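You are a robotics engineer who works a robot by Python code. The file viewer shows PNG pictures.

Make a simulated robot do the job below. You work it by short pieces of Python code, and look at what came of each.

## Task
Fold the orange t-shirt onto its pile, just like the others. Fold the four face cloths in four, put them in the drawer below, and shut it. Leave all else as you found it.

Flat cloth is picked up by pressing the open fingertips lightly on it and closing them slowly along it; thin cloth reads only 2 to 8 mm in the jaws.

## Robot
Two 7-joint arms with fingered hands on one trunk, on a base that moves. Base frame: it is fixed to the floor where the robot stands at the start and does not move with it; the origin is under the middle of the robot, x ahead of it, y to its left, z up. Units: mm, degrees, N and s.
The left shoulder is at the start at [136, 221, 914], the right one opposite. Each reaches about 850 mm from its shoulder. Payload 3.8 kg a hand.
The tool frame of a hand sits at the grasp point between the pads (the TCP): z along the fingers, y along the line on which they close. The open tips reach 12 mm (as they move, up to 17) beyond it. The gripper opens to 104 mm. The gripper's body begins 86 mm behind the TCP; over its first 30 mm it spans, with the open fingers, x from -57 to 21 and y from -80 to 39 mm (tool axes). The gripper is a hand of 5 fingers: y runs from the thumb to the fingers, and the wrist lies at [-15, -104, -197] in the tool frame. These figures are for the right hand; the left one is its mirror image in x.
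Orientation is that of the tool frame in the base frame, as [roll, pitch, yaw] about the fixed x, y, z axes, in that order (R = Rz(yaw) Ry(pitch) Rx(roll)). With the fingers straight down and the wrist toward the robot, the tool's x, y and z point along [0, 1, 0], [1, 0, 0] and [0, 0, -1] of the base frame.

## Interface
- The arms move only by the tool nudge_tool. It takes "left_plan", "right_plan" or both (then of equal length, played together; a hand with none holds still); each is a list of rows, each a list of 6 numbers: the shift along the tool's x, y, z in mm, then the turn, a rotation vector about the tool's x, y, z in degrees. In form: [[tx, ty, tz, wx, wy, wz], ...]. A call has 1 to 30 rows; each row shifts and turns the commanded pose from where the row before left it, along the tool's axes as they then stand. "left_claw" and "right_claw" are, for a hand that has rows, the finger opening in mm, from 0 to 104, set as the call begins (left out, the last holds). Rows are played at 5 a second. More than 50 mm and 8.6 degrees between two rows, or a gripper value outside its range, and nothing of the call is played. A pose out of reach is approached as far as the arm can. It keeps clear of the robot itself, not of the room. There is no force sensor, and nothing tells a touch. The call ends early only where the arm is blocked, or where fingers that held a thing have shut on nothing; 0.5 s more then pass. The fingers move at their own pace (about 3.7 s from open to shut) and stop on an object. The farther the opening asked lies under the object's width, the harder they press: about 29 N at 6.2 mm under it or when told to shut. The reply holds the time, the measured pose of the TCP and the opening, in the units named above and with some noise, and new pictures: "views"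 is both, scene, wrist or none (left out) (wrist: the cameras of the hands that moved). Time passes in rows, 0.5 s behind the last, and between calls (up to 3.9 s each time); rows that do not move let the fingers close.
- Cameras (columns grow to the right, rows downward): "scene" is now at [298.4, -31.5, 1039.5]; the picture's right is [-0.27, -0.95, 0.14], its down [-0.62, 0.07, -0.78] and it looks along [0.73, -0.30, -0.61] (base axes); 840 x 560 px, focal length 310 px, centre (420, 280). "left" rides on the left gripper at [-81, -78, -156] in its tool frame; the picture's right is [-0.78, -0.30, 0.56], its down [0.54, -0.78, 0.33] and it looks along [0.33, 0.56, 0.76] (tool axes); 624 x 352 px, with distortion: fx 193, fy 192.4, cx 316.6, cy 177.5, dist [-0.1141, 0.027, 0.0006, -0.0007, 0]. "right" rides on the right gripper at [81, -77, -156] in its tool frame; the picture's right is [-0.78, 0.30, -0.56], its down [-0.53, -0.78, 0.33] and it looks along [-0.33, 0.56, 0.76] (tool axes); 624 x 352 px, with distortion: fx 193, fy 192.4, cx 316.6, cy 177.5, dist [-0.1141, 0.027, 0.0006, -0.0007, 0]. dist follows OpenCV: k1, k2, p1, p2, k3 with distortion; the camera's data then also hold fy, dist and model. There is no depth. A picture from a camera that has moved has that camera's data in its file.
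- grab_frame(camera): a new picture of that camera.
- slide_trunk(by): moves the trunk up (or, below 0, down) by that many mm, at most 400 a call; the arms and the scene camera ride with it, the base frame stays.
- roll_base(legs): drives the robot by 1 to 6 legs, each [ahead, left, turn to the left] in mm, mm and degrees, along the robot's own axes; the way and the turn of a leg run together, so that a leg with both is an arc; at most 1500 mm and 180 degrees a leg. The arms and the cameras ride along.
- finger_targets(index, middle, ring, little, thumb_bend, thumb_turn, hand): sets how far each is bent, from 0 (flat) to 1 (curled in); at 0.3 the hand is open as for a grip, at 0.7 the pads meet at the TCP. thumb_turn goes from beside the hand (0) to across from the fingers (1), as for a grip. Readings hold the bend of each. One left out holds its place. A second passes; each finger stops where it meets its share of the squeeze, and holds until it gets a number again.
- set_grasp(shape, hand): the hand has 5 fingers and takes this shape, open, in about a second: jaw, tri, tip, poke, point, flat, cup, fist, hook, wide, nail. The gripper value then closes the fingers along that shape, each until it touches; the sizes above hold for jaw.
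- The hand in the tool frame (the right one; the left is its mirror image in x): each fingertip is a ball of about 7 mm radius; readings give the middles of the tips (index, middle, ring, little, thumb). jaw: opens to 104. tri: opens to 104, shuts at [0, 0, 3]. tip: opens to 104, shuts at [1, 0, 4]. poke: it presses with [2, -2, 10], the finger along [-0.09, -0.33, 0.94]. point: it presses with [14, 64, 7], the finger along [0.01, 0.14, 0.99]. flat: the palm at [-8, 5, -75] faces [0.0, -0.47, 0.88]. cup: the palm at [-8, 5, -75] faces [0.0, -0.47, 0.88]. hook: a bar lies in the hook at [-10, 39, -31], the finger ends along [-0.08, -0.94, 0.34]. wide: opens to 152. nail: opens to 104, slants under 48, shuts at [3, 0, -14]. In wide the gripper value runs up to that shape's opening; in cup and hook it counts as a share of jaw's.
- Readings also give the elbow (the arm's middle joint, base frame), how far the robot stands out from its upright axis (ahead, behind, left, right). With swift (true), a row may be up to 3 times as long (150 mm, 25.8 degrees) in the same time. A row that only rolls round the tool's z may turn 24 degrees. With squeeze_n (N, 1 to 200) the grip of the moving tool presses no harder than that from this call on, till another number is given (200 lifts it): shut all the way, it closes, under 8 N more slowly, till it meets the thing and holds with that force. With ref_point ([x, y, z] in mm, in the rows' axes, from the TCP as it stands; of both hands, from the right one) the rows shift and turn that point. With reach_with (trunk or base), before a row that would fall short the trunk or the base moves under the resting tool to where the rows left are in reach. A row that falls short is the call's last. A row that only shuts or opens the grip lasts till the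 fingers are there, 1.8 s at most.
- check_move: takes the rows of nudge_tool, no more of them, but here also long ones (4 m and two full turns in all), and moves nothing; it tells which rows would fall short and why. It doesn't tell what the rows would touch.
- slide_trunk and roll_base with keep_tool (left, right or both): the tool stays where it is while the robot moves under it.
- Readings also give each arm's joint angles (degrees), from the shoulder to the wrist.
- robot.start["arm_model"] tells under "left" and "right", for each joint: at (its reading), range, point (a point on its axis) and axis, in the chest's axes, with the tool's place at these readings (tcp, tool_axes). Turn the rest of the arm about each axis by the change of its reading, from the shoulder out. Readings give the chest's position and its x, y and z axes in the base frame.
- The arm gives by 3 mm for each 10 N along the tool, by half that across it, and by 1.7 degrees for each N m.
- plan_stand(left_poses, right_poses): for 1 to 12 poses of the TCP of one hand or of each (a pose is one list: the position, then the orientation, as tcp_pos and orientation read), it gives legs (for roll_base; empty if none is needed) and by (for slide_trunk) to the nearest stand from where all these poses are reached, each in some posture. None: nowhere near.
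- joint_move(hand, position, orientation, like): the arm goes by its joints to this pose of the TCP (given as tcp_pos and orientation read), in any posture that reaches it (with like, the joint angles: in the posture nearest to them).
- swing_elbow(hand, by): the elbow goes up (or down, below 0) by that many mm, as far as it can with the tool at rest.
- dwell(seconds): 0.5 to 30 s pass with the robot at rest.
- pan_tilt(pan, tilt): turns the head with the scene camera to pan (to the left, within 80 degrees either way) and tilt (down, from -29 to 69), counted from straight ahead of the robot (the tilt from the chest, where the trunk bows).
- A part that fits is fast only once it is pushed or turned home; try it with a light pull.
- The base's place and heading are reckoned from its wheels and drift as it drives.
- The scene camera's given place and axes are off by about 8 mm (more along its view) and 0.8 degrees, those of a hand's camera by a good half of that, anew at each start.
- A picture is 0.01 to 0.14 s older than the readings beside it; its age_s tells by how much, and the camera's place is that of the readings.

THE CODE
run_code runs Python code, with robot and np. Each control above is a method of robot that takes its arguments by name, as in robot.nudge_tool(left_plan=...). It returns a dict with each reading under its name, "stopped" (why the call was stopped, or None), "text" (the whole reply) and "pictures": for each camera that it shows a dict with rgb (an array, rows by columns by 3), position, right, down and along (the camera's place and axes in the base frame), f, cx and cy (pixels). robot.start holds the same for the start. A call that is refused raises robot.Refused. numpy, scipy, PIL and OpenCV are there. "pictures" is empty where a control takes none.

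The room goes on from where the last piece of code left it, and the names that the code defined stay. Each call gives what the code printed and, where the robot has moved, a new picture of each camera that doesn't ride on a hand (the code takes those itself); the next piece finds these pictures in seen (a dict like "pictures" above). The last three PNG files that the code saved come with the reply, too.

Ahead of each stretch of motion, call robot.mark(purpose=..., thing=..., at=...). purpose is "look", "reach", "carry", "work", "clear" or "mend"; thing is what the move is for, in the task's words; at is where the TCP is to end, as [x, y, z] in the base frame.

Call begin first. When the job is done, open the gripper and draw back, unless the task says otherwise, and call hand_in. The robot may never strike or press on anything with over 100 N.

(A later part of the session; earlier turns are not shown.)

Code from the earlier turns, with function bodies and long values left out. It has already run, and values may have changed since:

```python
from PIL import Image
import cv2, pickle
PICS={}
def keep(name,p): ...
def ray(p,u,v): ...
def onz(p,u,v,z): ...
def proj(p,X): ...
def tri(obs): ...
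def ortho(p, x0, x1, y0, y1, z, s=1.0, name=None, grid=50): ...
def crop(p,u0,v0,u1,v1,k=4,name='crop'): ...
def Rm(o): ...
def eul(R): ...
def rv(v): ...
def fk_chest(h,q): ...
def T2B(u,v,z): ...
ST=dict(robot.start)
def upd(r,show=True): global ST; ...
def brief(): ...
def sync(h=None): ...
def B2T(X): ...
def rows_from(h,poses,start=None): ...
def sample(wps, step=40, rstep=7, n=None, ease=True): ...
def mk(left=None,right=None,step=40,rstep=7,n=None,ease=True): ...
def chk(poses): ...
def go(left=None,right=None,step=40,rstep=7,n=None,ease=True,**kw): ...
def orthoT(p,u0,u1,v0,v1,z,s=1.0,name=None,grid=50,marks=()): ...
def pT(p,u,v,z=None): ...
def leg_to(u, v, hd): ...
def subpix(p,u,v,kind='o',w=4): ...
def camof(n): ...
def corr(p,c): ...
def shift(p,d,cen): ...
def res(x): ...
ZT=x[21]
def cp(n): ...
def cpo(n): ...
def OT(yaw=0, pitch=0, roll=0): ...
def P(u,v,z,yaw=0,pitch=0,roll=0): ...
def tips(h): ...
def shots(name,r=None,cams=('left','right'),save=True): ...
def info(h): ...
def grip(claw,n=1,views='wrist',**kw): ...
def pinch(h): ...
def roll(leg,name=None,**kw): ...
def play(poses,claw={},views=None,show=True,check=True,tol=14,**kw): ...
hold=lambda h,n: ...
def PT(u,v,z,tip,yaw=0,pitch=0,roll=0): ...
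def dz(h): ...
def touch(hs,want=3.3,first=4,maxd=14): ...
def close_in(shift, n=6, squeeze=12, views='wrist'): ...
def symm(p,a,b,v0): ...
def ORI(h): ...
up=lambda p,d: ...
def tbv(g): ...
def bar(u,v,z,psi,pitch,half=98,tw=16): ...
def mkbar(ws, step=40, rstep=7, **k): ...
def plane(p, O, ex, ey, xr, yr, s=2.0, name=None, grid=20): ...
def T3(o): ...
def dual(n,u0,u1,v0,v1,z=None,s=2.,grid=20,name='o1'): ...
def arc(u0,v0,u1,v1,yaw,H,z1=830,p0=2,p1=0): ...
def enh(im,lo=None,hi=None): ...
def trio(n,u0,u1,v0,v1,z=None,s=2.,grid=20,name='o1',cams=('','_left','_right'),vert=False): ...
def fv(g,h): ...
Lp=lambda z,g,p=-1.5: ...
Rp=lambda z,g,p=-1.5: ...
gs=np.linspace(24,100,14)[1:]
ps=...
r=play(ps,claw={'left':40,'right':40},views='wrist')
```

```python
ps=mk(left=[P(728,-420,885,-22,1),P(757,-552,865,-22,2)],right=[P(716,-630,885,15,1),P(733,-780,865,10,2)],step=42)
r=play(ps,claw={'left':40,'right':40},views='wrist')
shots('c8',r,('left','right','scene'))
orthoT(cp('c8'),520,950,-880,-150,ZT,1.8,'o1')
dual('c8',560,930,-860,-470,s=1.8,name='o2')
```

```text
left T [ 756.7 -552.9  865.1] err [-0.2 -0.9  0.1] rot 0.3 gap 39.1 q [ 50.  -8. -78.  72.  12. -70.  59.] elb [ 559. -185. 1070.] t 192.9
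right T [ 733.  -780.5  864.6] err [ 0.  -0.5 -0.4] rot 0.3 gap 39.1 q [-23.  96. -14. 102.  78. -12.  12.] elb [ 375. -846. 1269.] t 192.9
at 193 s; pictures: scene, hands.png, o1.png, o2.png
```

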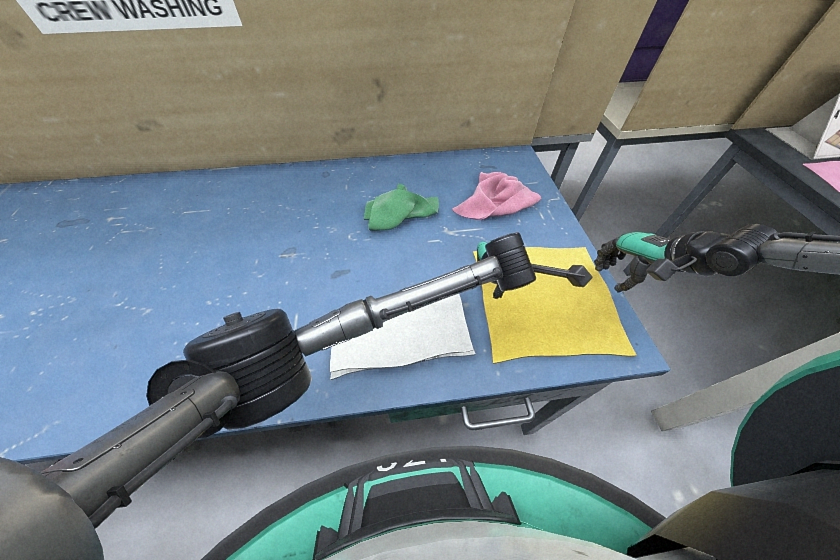

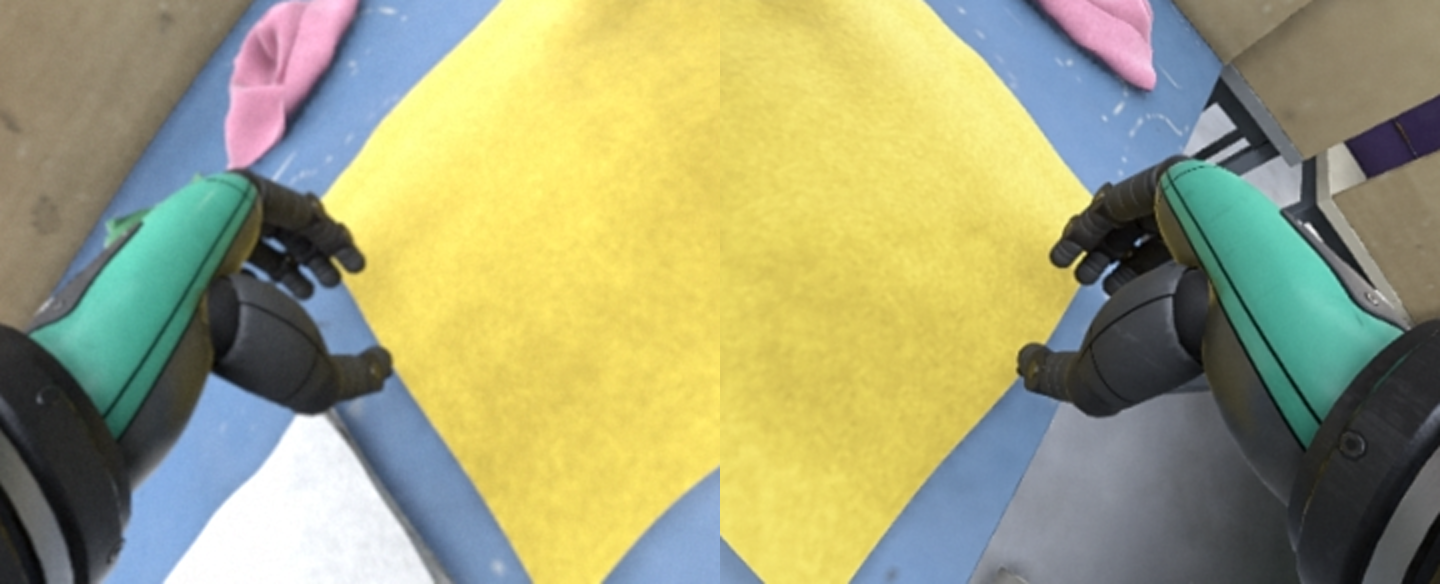

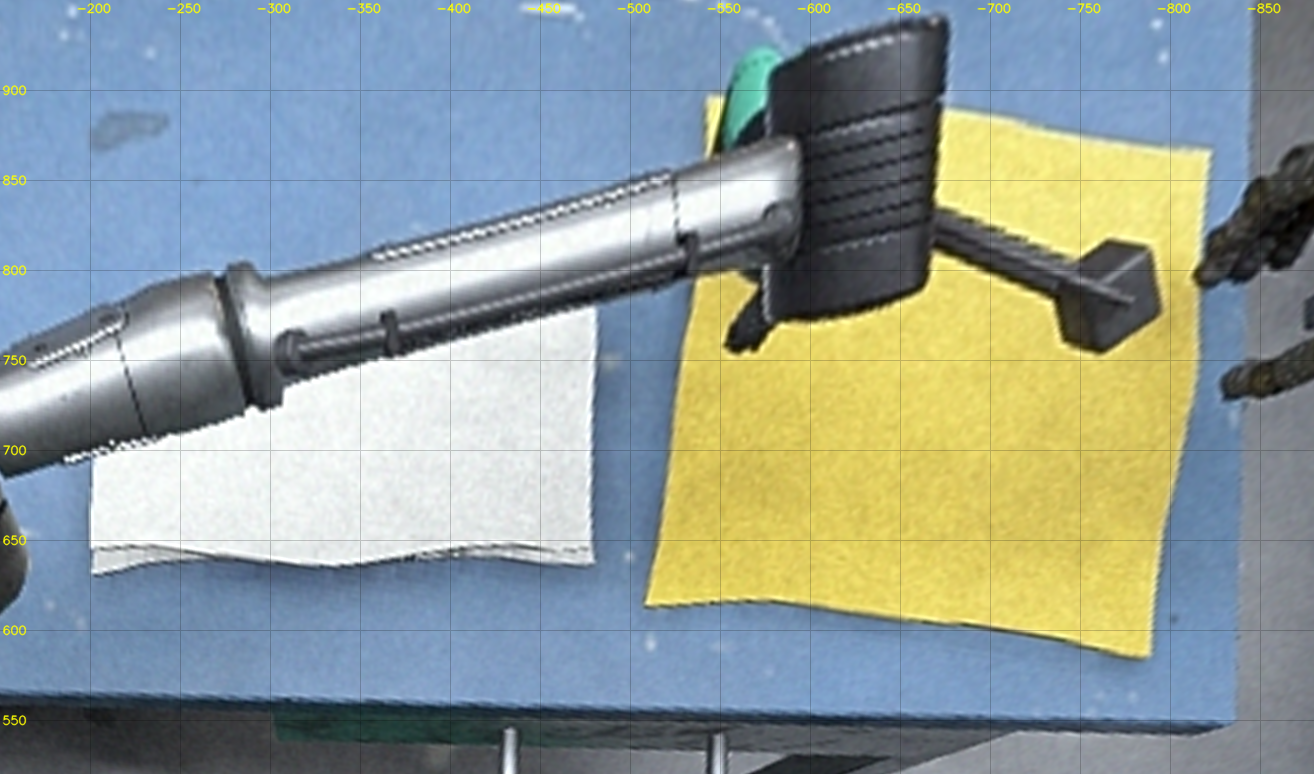

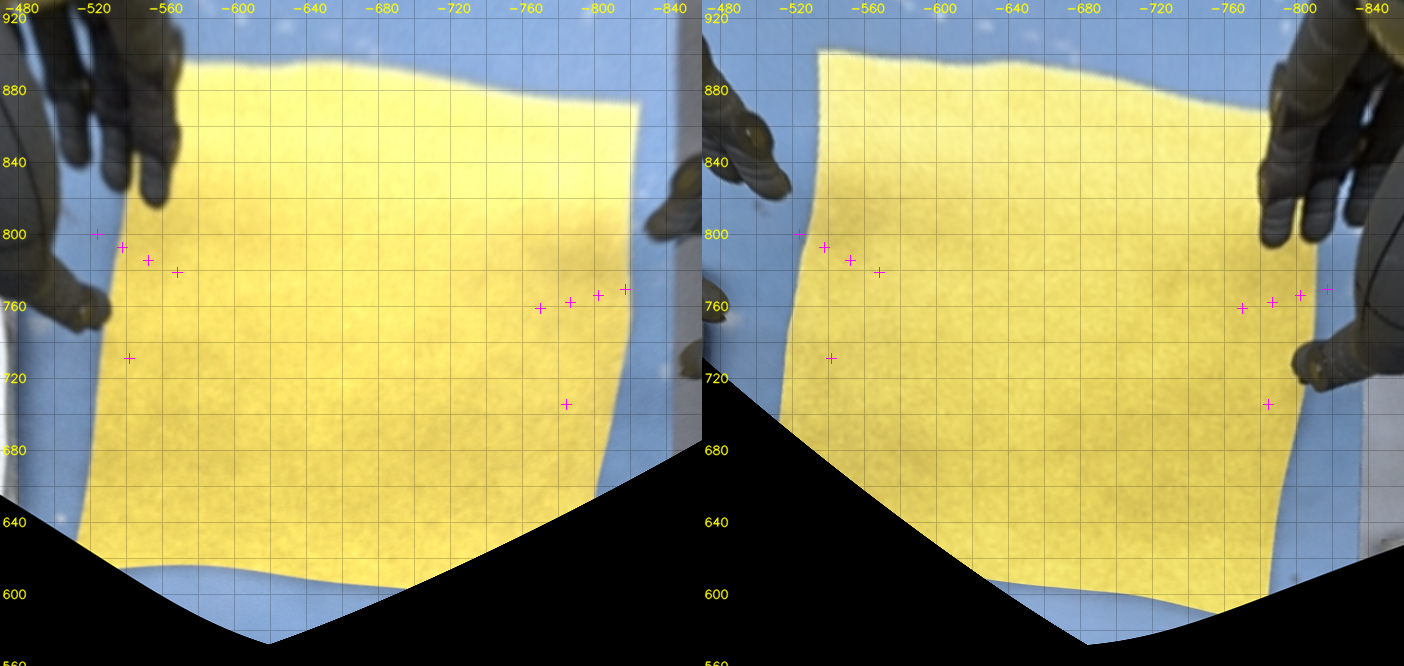

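```python
ps=mk(left=[P(753,-558,835,-16.4,2),P(753,-558,814.5,-16.4,2)],right=[P(729,-778,835,3.6,2),P(729,-778,812.5,3.6,2)],step=20)
play(ps,claw={'left':32,'right':32},show=False);info('left');info('right')
touch(['left','right'],first=3,want=3.0)
robot.mark(purpose='work',thing='yellow face cloth',at=list(T2B(729,-778,815)))
r=grip({'left':0,'right':0},squeeze_n=12);info('left');info('right');print(pinch('left'),pinch('right'))
shots('c9',r)
```

```text
left cmd [ 753.  -558.   814.5] err [ 0.6 -1.1  2.5] rot [-0.2  0.1  0.2] gap 30.8 tipz [  3.9   3.9  -0.3 -12.8   2.3] tipy [ 21.8  22.8  24.4  26.2 -20.5] abs z [813.9 814.  818.3 830.9 813.9]
right cmd [ 729.  -778.   812.5] err [0.2 0.2 2. ] rot [-0.1  0.1 -0.1] gap 32.9 tipz [  4.5   2.6   0.7 -12.3   2.8] tipy [ 21.6  23.8  23.7  26.4 -22.9] abs z [810.8 812.8 814.6 827.7 810.9]
left cmd [ 753.  -558.   814.5] err [ 1.  -1.3  2.7] rot [-0.1  0.2  0.1] gap 33.3 tipz [  4.4   4.7  -0.3 -12.8   3.1] tipy [ 22.9  23.   24.4  26.2 -22.7] abs z [813.6 813.4 818.5 831.1 813.3]
right cmd [ 729.  -778.   811.4] err [ 0.4 -0.3  3.2] rot [-0.1  0.  -0.1] gap 31.4 tipz [  4.5   2.6   0.7 -12.3   2.8] tipy [ 21.6  23.8  23.7  26.4 -22.9] abs z [810.9 812.9 814.8 827.9 811. ]
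left cmd [ 753.  -558.   814.5] err [-0.1 -1.2  3.6] rot [-0.3  0.1  0.2] gap 0.0 tipz [  5.1   3.9  -0.3 -11.6   3.9] tipy [  5.4   4.4   0.3   1.  -11. ] abs z [813.2 814.4 818.5 829.8 813.8]
right cmd [ 729.  -778.   811.4] err [0.2 0.8 3.8] rot [-0.2  0.1 -0.1] gap 0.0 tipz [  4.5   4.5   0.2 -13.7   3.7] tipy [  4.7   2.9  -0.5   0.8 -10.9] abs z [810.8 810.7 814.8 828.7 811. ]
[18.1 18.9] [16.8 17. ]
at 198 s; pictures: scene, hands.png
```

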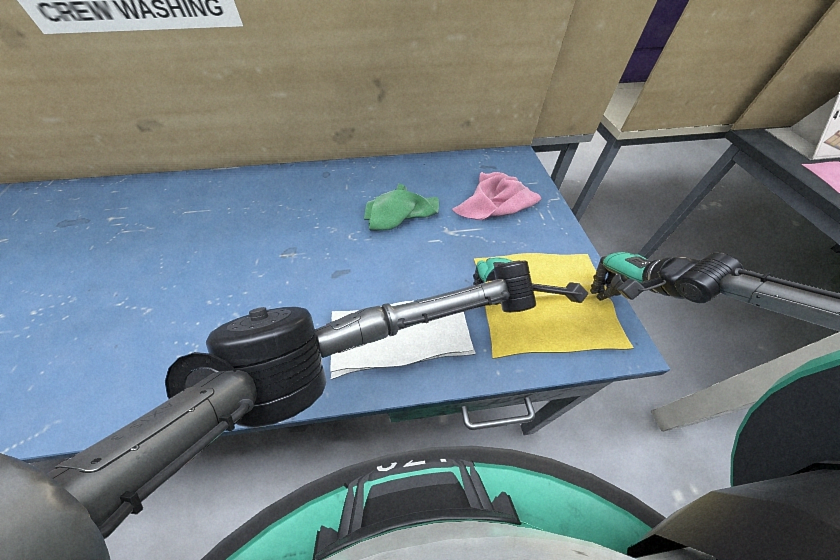

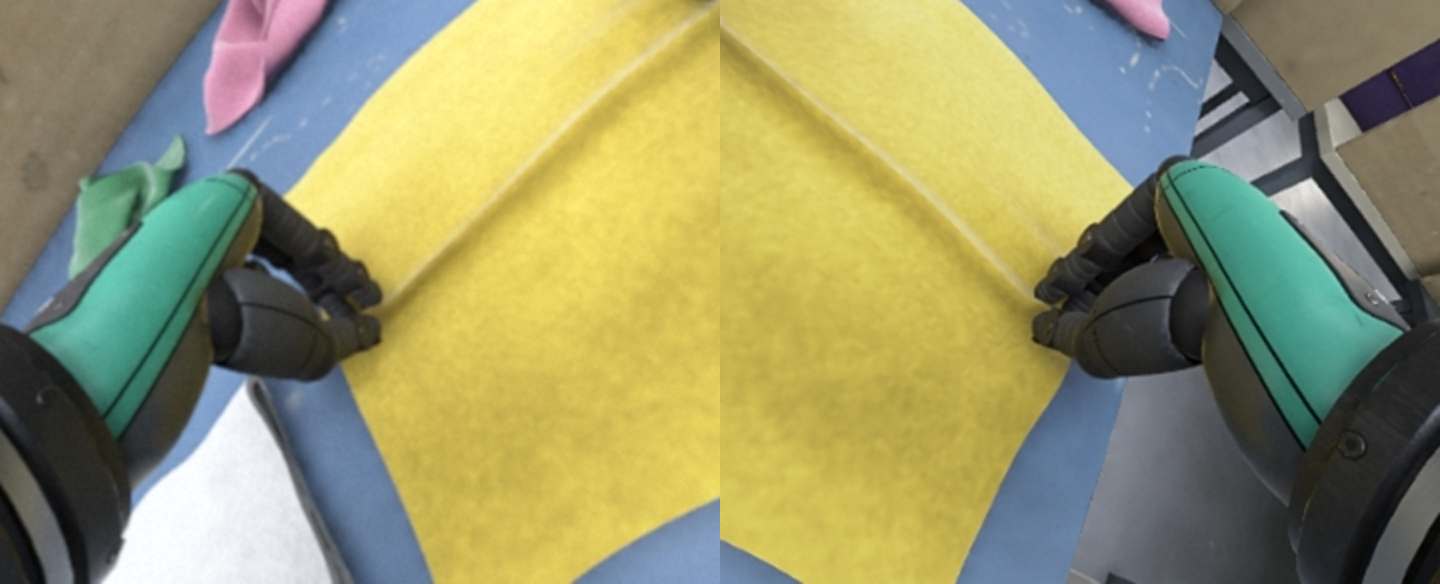

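```python
PB0=2
robot.mark(purpose='work',thing='yellow face cloth',at=list(T2B(670,-770,828)))
KW=dict(half=110.8,tw=10)
ps=mkbar([(741,-668,813,-6.3,2),(745,-667,870,-6,4),(770,-664,935,-4,10),(810,-660,955,-2,15)],step=28,**KW)
r=play(ps,views='wrist');print(pinch('left'),pinch('right'))
shots('c10',r,('left','right','scene'),save=False)
Image.fromarray(np.hstack([PICS['c10_left']['rgb'],PICS['c10_right']['rgb']])).save('hands.png')
```

```text
left T [ 813.7 -550.2  955.2] err [-0.  -0.9  0.2] rot 0.2 gap 0.0 q [ 68.  -9. -88.  74.  14. -76.  78.] elb [ 604. -188. 1140.] t 199.7
right T [ 806.7 -771.9  954.6] err [ 0.7 -1.1 -0.4] rot 0.3 gap 0.0 q [-18. 102. -11. 105.  38.  -8.  58.] elb [ 386. -842. 1300.] t 199.7
[17.9 18.5] [15.7 17.4]
at 200 s; pictures: scene, hands.png
```

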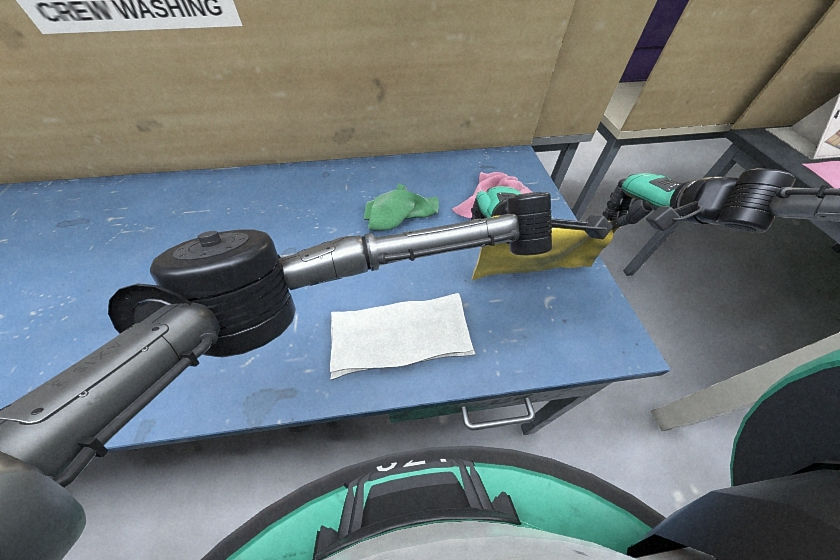

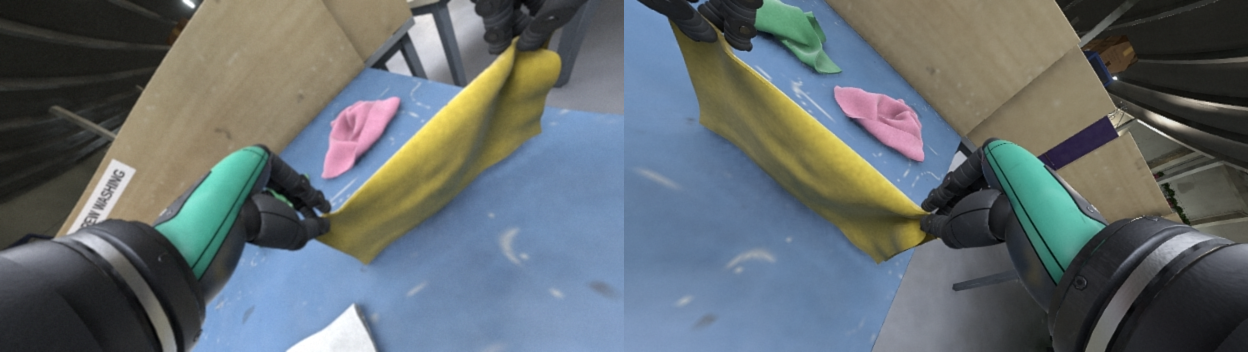

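```python
ps=mkbar([(810,-660,955,-2,15),(790,-660,928,-2,20),(730,-660,880,-2,26),(675,-660,838,-2,30),(655,-660,824,-2,32)],step=22,**KW)
r=play(ps,views='wrist');print(pinch('left'),pinch('right'))
shots('c11',r,('left','right','scene'),save=False)
Image.fromarray(np.hstack([PICS['c11_left']['rgb'],PICS['c11_right']['rgb']])).save('hands.png')
```

```text
left T [ 658.6 -550.2  824.6] err [-0.1 -0.9  0.6] rot 0.1 gap 0.0 q [ 27.  -9. -93.  76. -44. -80.  88.] elb [ 462. -186. 1000.] t 203.6
right T [ 651.3 -771.5  823.6] err [ 0.2 -0.7 -0.4] rot 0.2 gap 0.0 q [ 30.  92. -96. 106. -84. -47. 158.] elb [ 343. -847. 1243.] t 203.6
[17.9 18.5] [17.2 17.4]
at 204 s; pictures: scene, hands.png
```

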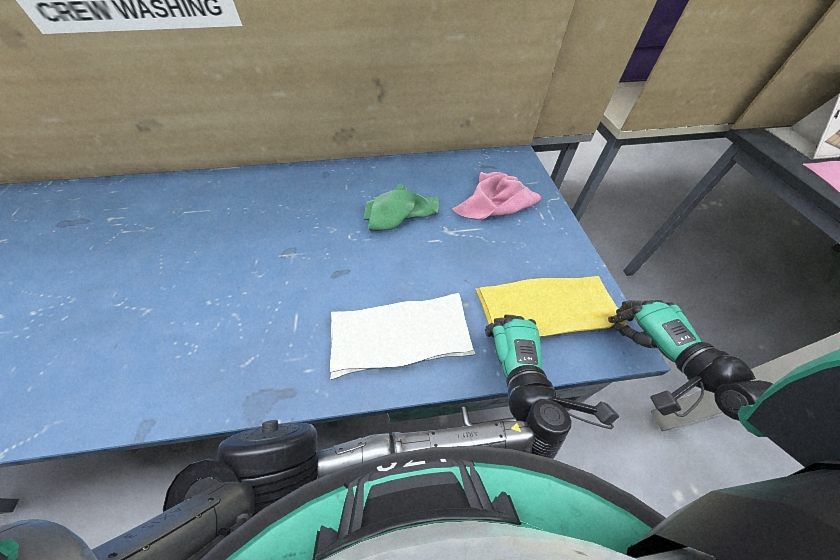

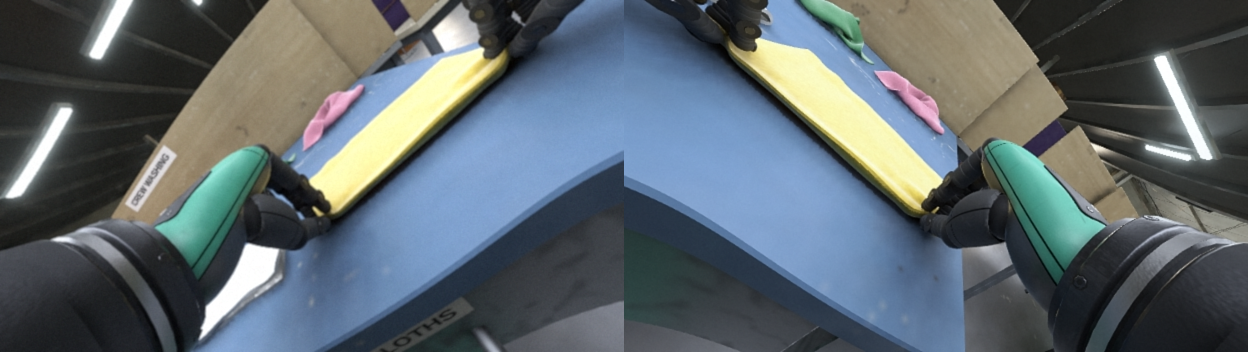

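```python
robot.mark(purpose='clear',thing='yellow face cloth',at=list(T2B(700,-740,920)))
ps=mkbar([(655,-660,824,-2,32),(648,-660,830,-2,32)],**KW)
ps={h:[ps[h][-1]]*5 for h in ps}
play(ps,claw={'left':30,'right':30},show=False)
r=go(left=[P(655,-549,865,-12,25),P(760,-400,930,-15,12),P(880,-270,940,-15,15)],right=[P(648,-770,865,8,25),P(770,-745,930,10,15),P(900,-720,940,10,15)],views='wrist')
shots('c12',r,('left','right','scene'),save=False)
Image.fromarray(np.hstack([PICS['c12_left']['rgb'],PICS['c12_right']['rgb']])).save('hands.png')
orthoT(cp('c12'),520,1300,-880,-150,ZT,1.5,'o1')
```

```text
left T [ 880.9 -270.4  940.8] err [ 1.  -0.3  0.8] rot 0.3 gap 30.5 q [ 42.  35. -55. 103.  17. -58.  46.] elb [ 525.   33. 1074.] t 207.9
right T [ 900.9 -720.9  939.2] err [ 1.  -0.8 -0.8] rot 0.3 gap 32.1 q [-62. 121.  26.  88.  -1.  -4. 112.] elb [ 497. -799. 1305.] t 207.9
at 208 s; pictures: scene, hands.png, o1.png
```

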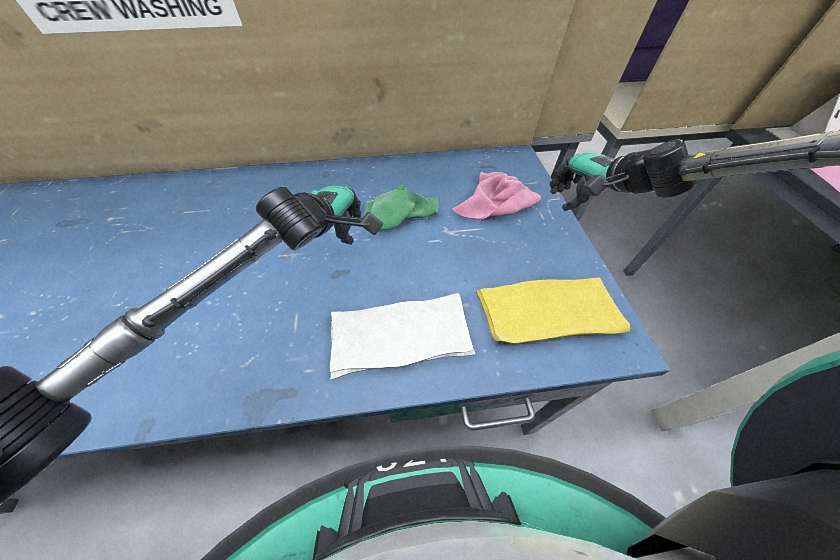

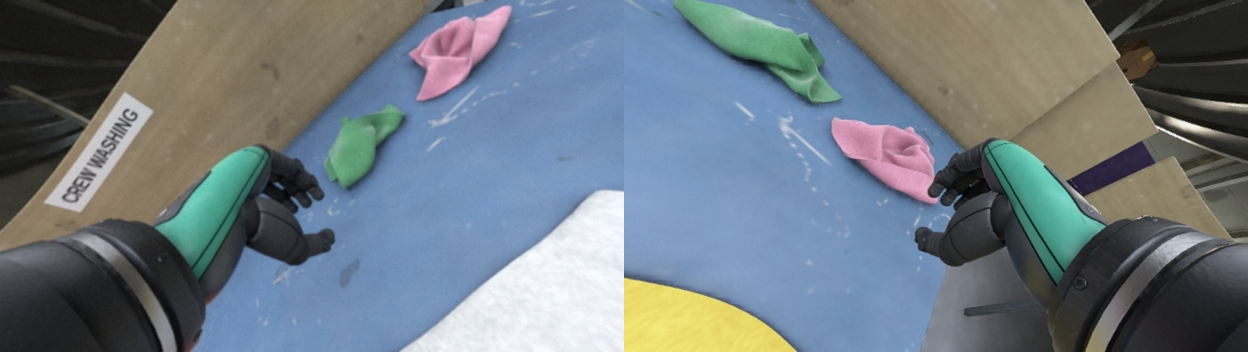

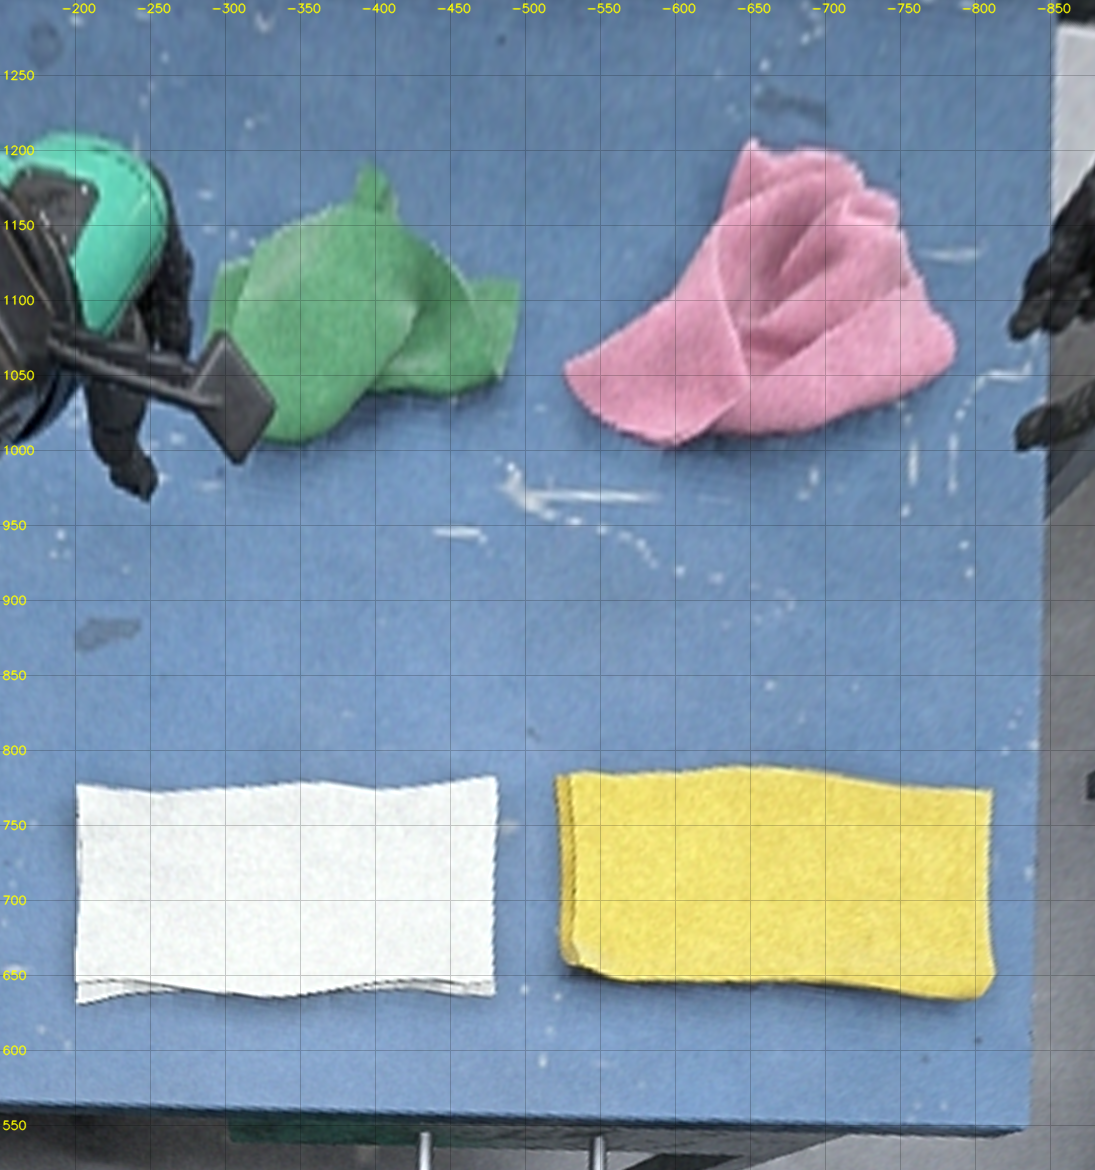

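```python
def avg(c,n=6):
    ps_=[robot.grab_frame(camera=c)['pictures'][c] for _ in range(n)]
    p=dict(ps_[-1]);p['rgb']=np.mean([q['rgb'] for q in ps_],0).round().astype(np.uint8);return p
def shotsA(name,cams=('left','right','scene'),n=6):
    for c in cams: PICS[name+('' if c=='scene' else '_'+c)]=avg(c,n)
def look(n,X,rad=130,size=480,sharp=1.6):
    # virtual camera aimed at table point X, upright
    p=cp(n);C=T2B(*X);o=p['position'];a=C-o;d=np.linalg.norm(a);a/=d
    up=np.array([0,0,1.]) if abs(a[2])<.97 else T2B(1,0,0)
    rt=np.cross(a,up);rt/=np.linalg.norm(rt);dn=np.cross(a,rt)
    t=(np.arange(size)+.5)/size*2*rad-rad
    W=C+t[None,:,None]*rt+t[:,None,None]*dn
    uv=np.nan_to_num(proj(p,W),nan=-100).astype(np.float32)
    g=p['rgb'].astype(np.float32);m=cv2.GaussianBlur(g,(0,0),2.5);g=np.clip(m+(cv2.GaussianBlur(g,(0,0),.4)-m)*sharp,0,255).astype(np.uint8)
    im=cv2.remap(g,uv[...,0],uv[...,1],cv2.INTER_CUBIC)
    cv2.putText(im,n+' '+str(B2T(o).round(0)),(4,14),0,.45,(255,255,0),1,cv2.LINE_AA)
    VIEW[n]=(uv,p);return im
VIEW={}
def looks(ns,X,rad=130,size=480,name='o1',cols=3):
    ims=[look(n,X,rad,size) for n in ns]
    while len(ims)%cols: ims.append(np.zeros_like(ims[0]))
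    Image.fromarray(np.vstack([np.hstack(ims[i:i+cols]) for i in range(0,len(ims),cols)])).save(name+'.png')
def vp(n,x,y):
    uv,p=VIEW[n];return (p,float(uv[int(y),int(x),0]),float(uv[int(y),int(x),1]))
shotsA('c12')
looks(['c12','c12_left','c12_right','c10_left','s0_scene','g28_left'],(1090,-660,820),150,500,'o1')
looks(['c11','c12_left','c12_right','g11_right','s0_scene','g1_right'],(1070,-385,820),130,500,'o2')
```

```text
at 208 s; pictures: o1.png, o2.png
```

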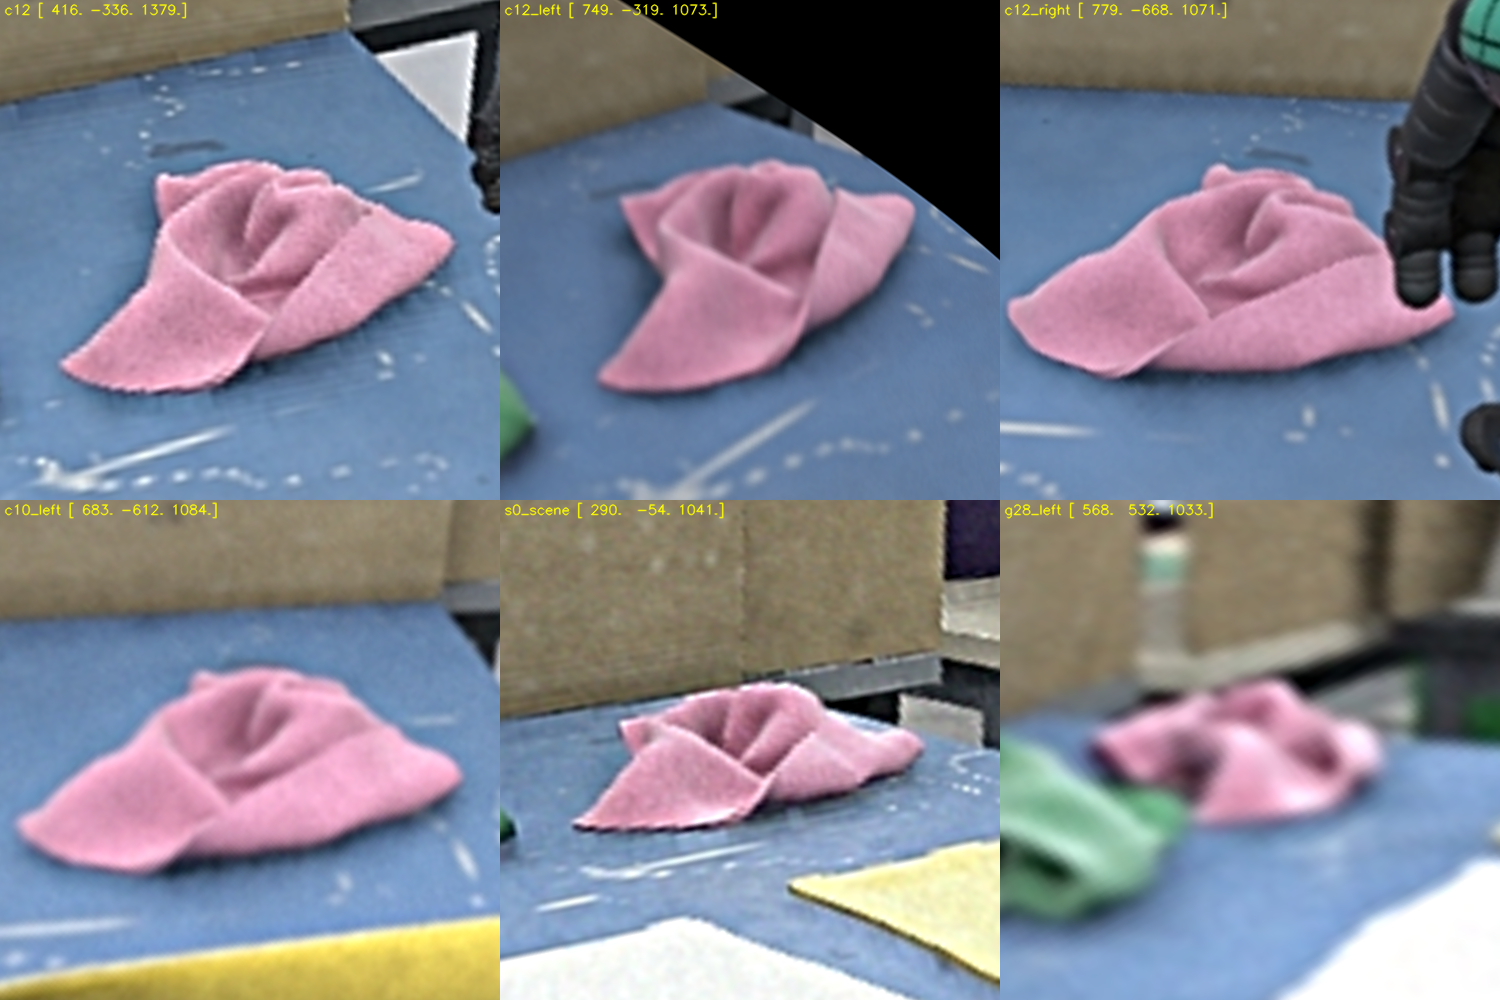

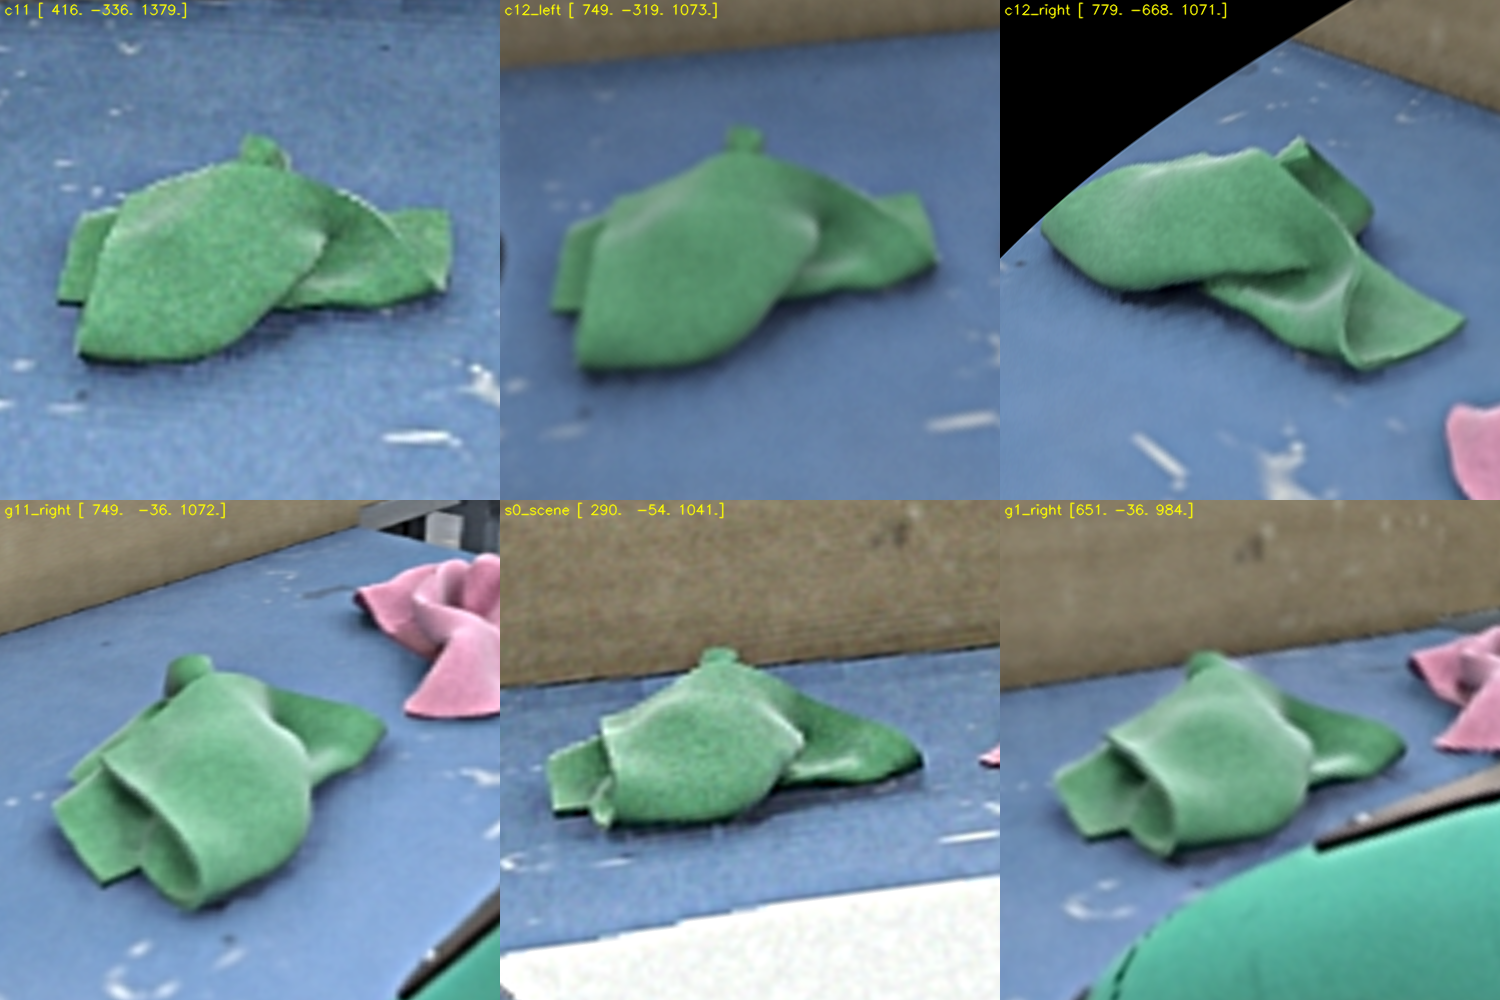

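```python
look('c12',(1090,-660,820),150,500);look('c12_left',(1090,-660,820),150,500);look('c12_right',(1090,-660,820),150,500)
print('pink corner',T3([vp('c12',62,366),vp('c12_left',97,379),vp('c12_right',8,305)]))
print('pink near kink',T3([vp('c12',212,388),vp('c12_left',255,378),vp('c12_right',115,377)]))
print('pink right',T3([vp('c12',452,243),vp('c12_left',413,207),vp('c12_right',452,312)]))
print('handle',T3([(cp('c12'),469,426),(cp('c4_right'),193,305)]))
robot.mark(purpose='reach',thing='pink face cloth',at=list(T2B(1057,-555,817)))
pp=P(985,-590,900,8,4)
r=upd(robot.joint_move(hand='right',position=list(pp[0]),orientation=list(eul(pp[1])),like=[45,30,-45,60,30,-45,25]));sync()
r=upd(robot.slide_trunk(by=-95,keep_tool='both'));sync()
r=go(right=[P(1052,-558,850,3,2)],views='wrist',claw={'right':26})
shotsA('p1')
dual('p1',960,1160,-680,-440,s=3)
```

```text
pink corner (array([1053.2, -523.6,  809.6]), [2.9, 4.9, 2.6])
pink near kink (array([1011.4, -592.8,  798.3]), [5.7, 5.5, 3.2])
pink right (array([1046.4, -772.3,  819.6]), [2.7, 6.8, 4.8])
handle (array([ 533.8, -455.8,  677.2]), [2.5, 2.5])
t 211.9 base [358.2, -296.2, 5.6] chest [338.6, -297.4, 1260.6] pitch 2.4 travel [-331.0, 125.0] out [730.0, 340.0, 440.0, 430.0] head [-8.0, 52.0]
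  left [904.7, -174.2, 940.8] [165.1, 0.1, 81.1] gap 30.5 q [42.1, 34.6, -55.2, 103.0, 16.8, -58.5, 45.8] elb [518.0, 89.1, 1073.9]
  right [1043.1, -480.2, 900.0] [176.1, -0.2, 104.2] gap 32.1 q [50.6, 31.3, -42.9, 63.3, 43.0, -50.7, 10.3] elb [620.0, -627.0, 1101.9]
t 214.1 base [358.2, -296.2, 5.6] chest [363.2, -295.2, 1164.0] pitch 7.3 travel [-236.0, 220.0] out [730.0, 340.0, 450.0, 470.0] head [-8.0, 52.0]
  left [904.2, -174.3, 942.0] [165.0, 0.1, 81.0] gap 30.5 q [52.6, 36.5, -49.5, 115.0, 24.9, -73.3, 43.8] elb [555.2, 102.1, 997.9]
  right [1043.3, -481.0, 901.3] [176.0, -0.1, 104.3] gap 32.1 q [57.4, 38.1, -38.6, 80.0, 44.6, -65.2, 15.1] elb [638.9, -656.9, 1022.1]
right T [1052.  -557.5  848.6] err [-0.   0.5 -1.4] rot 0.2 gap 26.9 q [ 67.  20. -43.  50.  38. -57.  14.] elb [ 618. -640. 1036.] t 215.2
at 215 s; pictures: scene, o1.png
```

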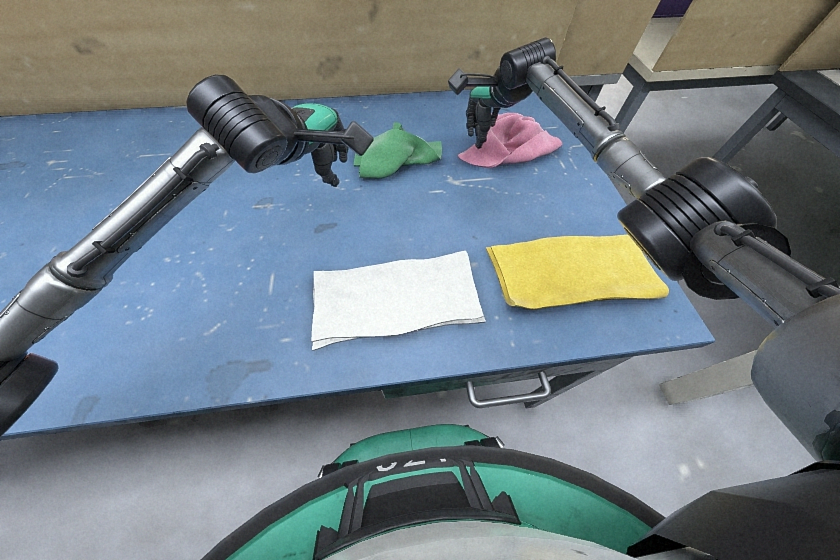

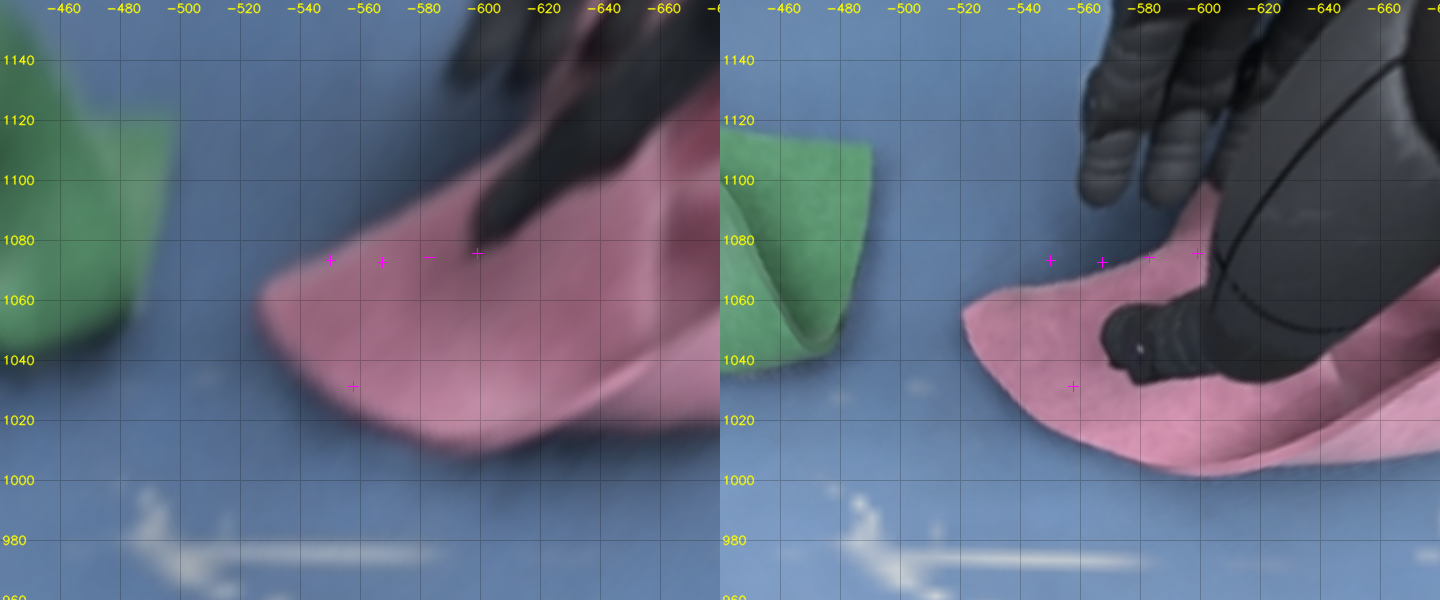

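```python
ps=mk(right=[P(1047,-549,828,3,2),P(1046,-548,811.5,3,2)],step=16)
r=play(ps,show=False,views='wrist');info('right')
touch(['right'],first=3,want=2.6)
shots('p2',None,('right',),save=False)
robot.mark(purpose='work',thing='pink face cloth',at=list(T2B(1046,-548,814)))
r=grip({'right':0},squeeze_n=14);info('right');print(pinch('right'))
shots('p3',r,('right','left','scene'),save=False)
looks(['p2_right','p3_right','p3_left'],(1046,-548,815),70,500,'o1')
```

```text
right cmd [1046.  -548.   811.5] err [-0.4  0.3  2.2] rot [ 0.   0.1 -0.1] gap 26.7 tipz [  4.2   3.7   0.4 -12.3   2.7] tipy [ 21.3  19.7  20.6  21.5 -20.6] abs z [810.3 810.7 814.  826.7 810.3]
right cmd [1046.  -548.   811.5] err [-0.4  0.3  2.2] rot [ 0.   0.1 -0.1] gap 26.7 tipz [  4.2   3.7   0.4 -12.3   2.7] tipy [ 21.3  19.7  20.6  21.5 -20.6] abs z [810.3 810.7 814.  826.7 810.3]
right cmd [1046.  -548.   811.5] err [0.  1.2 2. ] rot [-0.2  0.1 -0.1] gap 0.0 tipz [  2.9   4.7  -0.8 -11.7   2.8] tipy [  3.1   4.   -0.3   1.5 -12.6] abs z [810.7 808.9 814.2 825.2 810.2]
[16.5 19.8]
at 219 s; pictures: scene, o1.png
```

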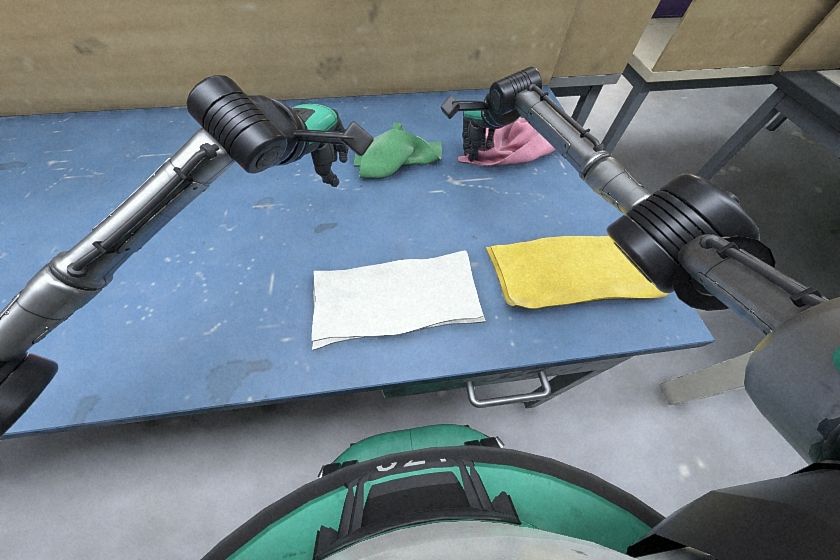

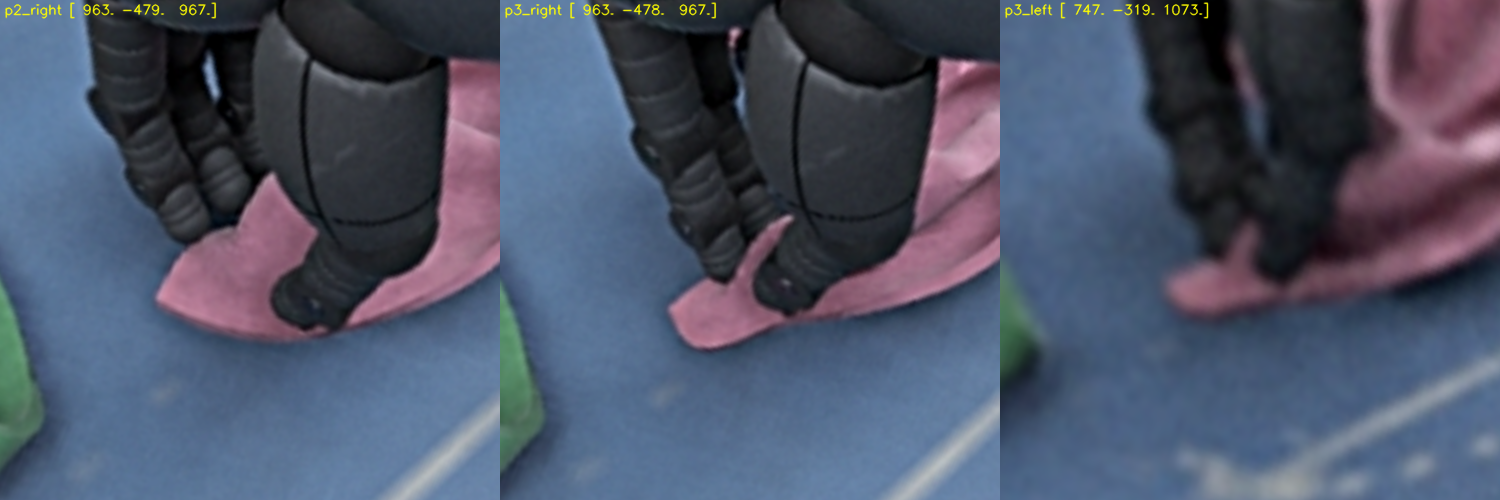

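```python
robot.mark(purpose='work',thing='pink face cloth',at=list(T2B(880,-440,1235)))
r=go(right=[P(1035,-575,900,3,5),P(1000,-590,1060,5,12),P(945,-530,1200,10,22),P(880,-440,1235,15,25)],left=[P(870,-260,945,-18,16),P(850,-235,960,-24,20),P(825,-205,980,-32,26),P(800,-180,1000,-40,30)],step=45)
r=upd(robot.pan_tilt(pan=-8,tilt=38),False)
print(pinch('right'))
shotsA('p4')
looks(['p4','p4_left','p4_right'],(880,-440,1050),220,520,'o1')
```

```text
left T [ 799.7 -180.   998.2] err [-0.3 -0.1 -1.8] rot 0.3 gap 30.5 q [ 37.  83. -36. 133.  63. -24.  20.] elb [ 421.  176. 1125.] t 222.3
right T [ 880.6 -438.4 1233.5] err [ 0.4  1.7 -1.5] rot 0.3 gap 0.0 q [ 82.  30. -34. 109.  44. -94.  33.] elb [ 623. -689. 1117.] t 222.3
[16.4 20.3]
at 224 s; pictures: scene, o1.png
```

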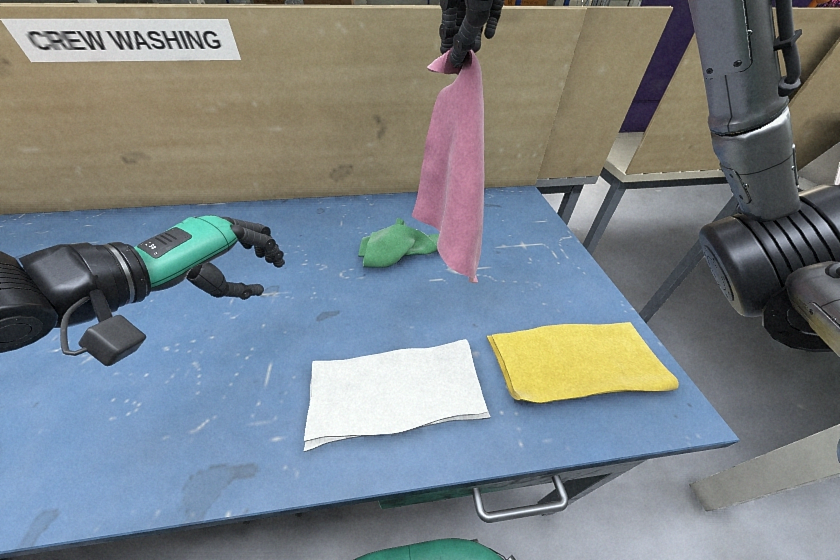

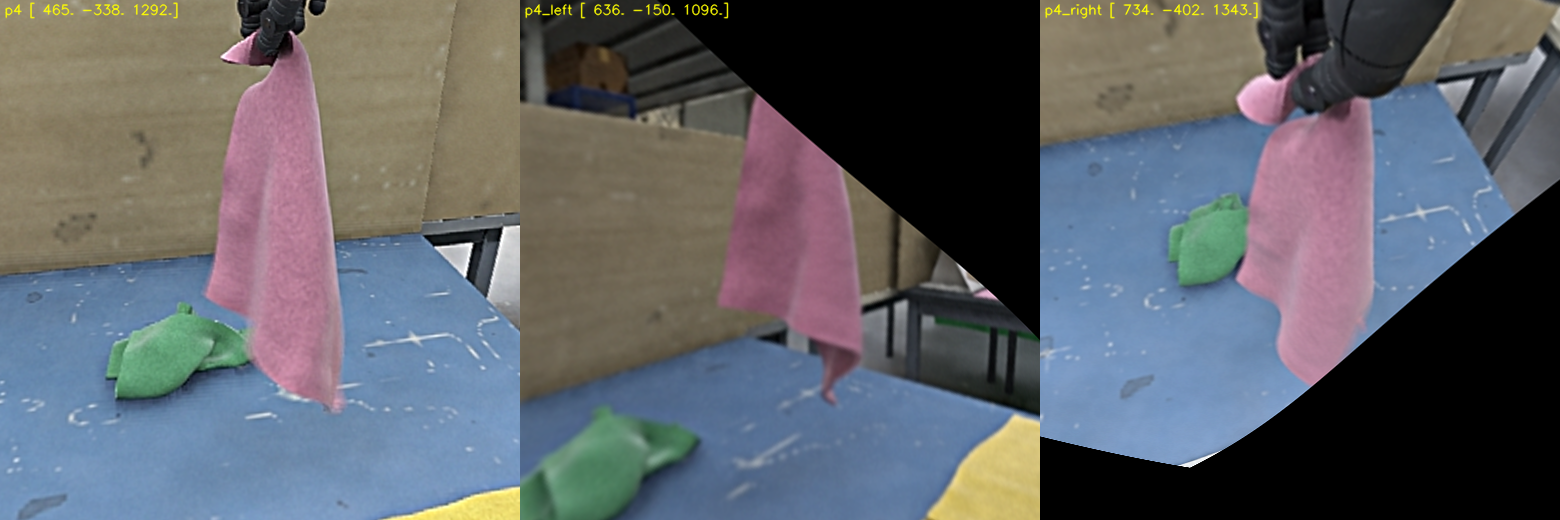

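```python
shotsA('p5')
looks(['p5','p5_left','p5_right'],(885,-420,1000),130,520,'o1');print(ST['clock'])
```

```text
223.4
at 228 s; pictures: o1.png
```

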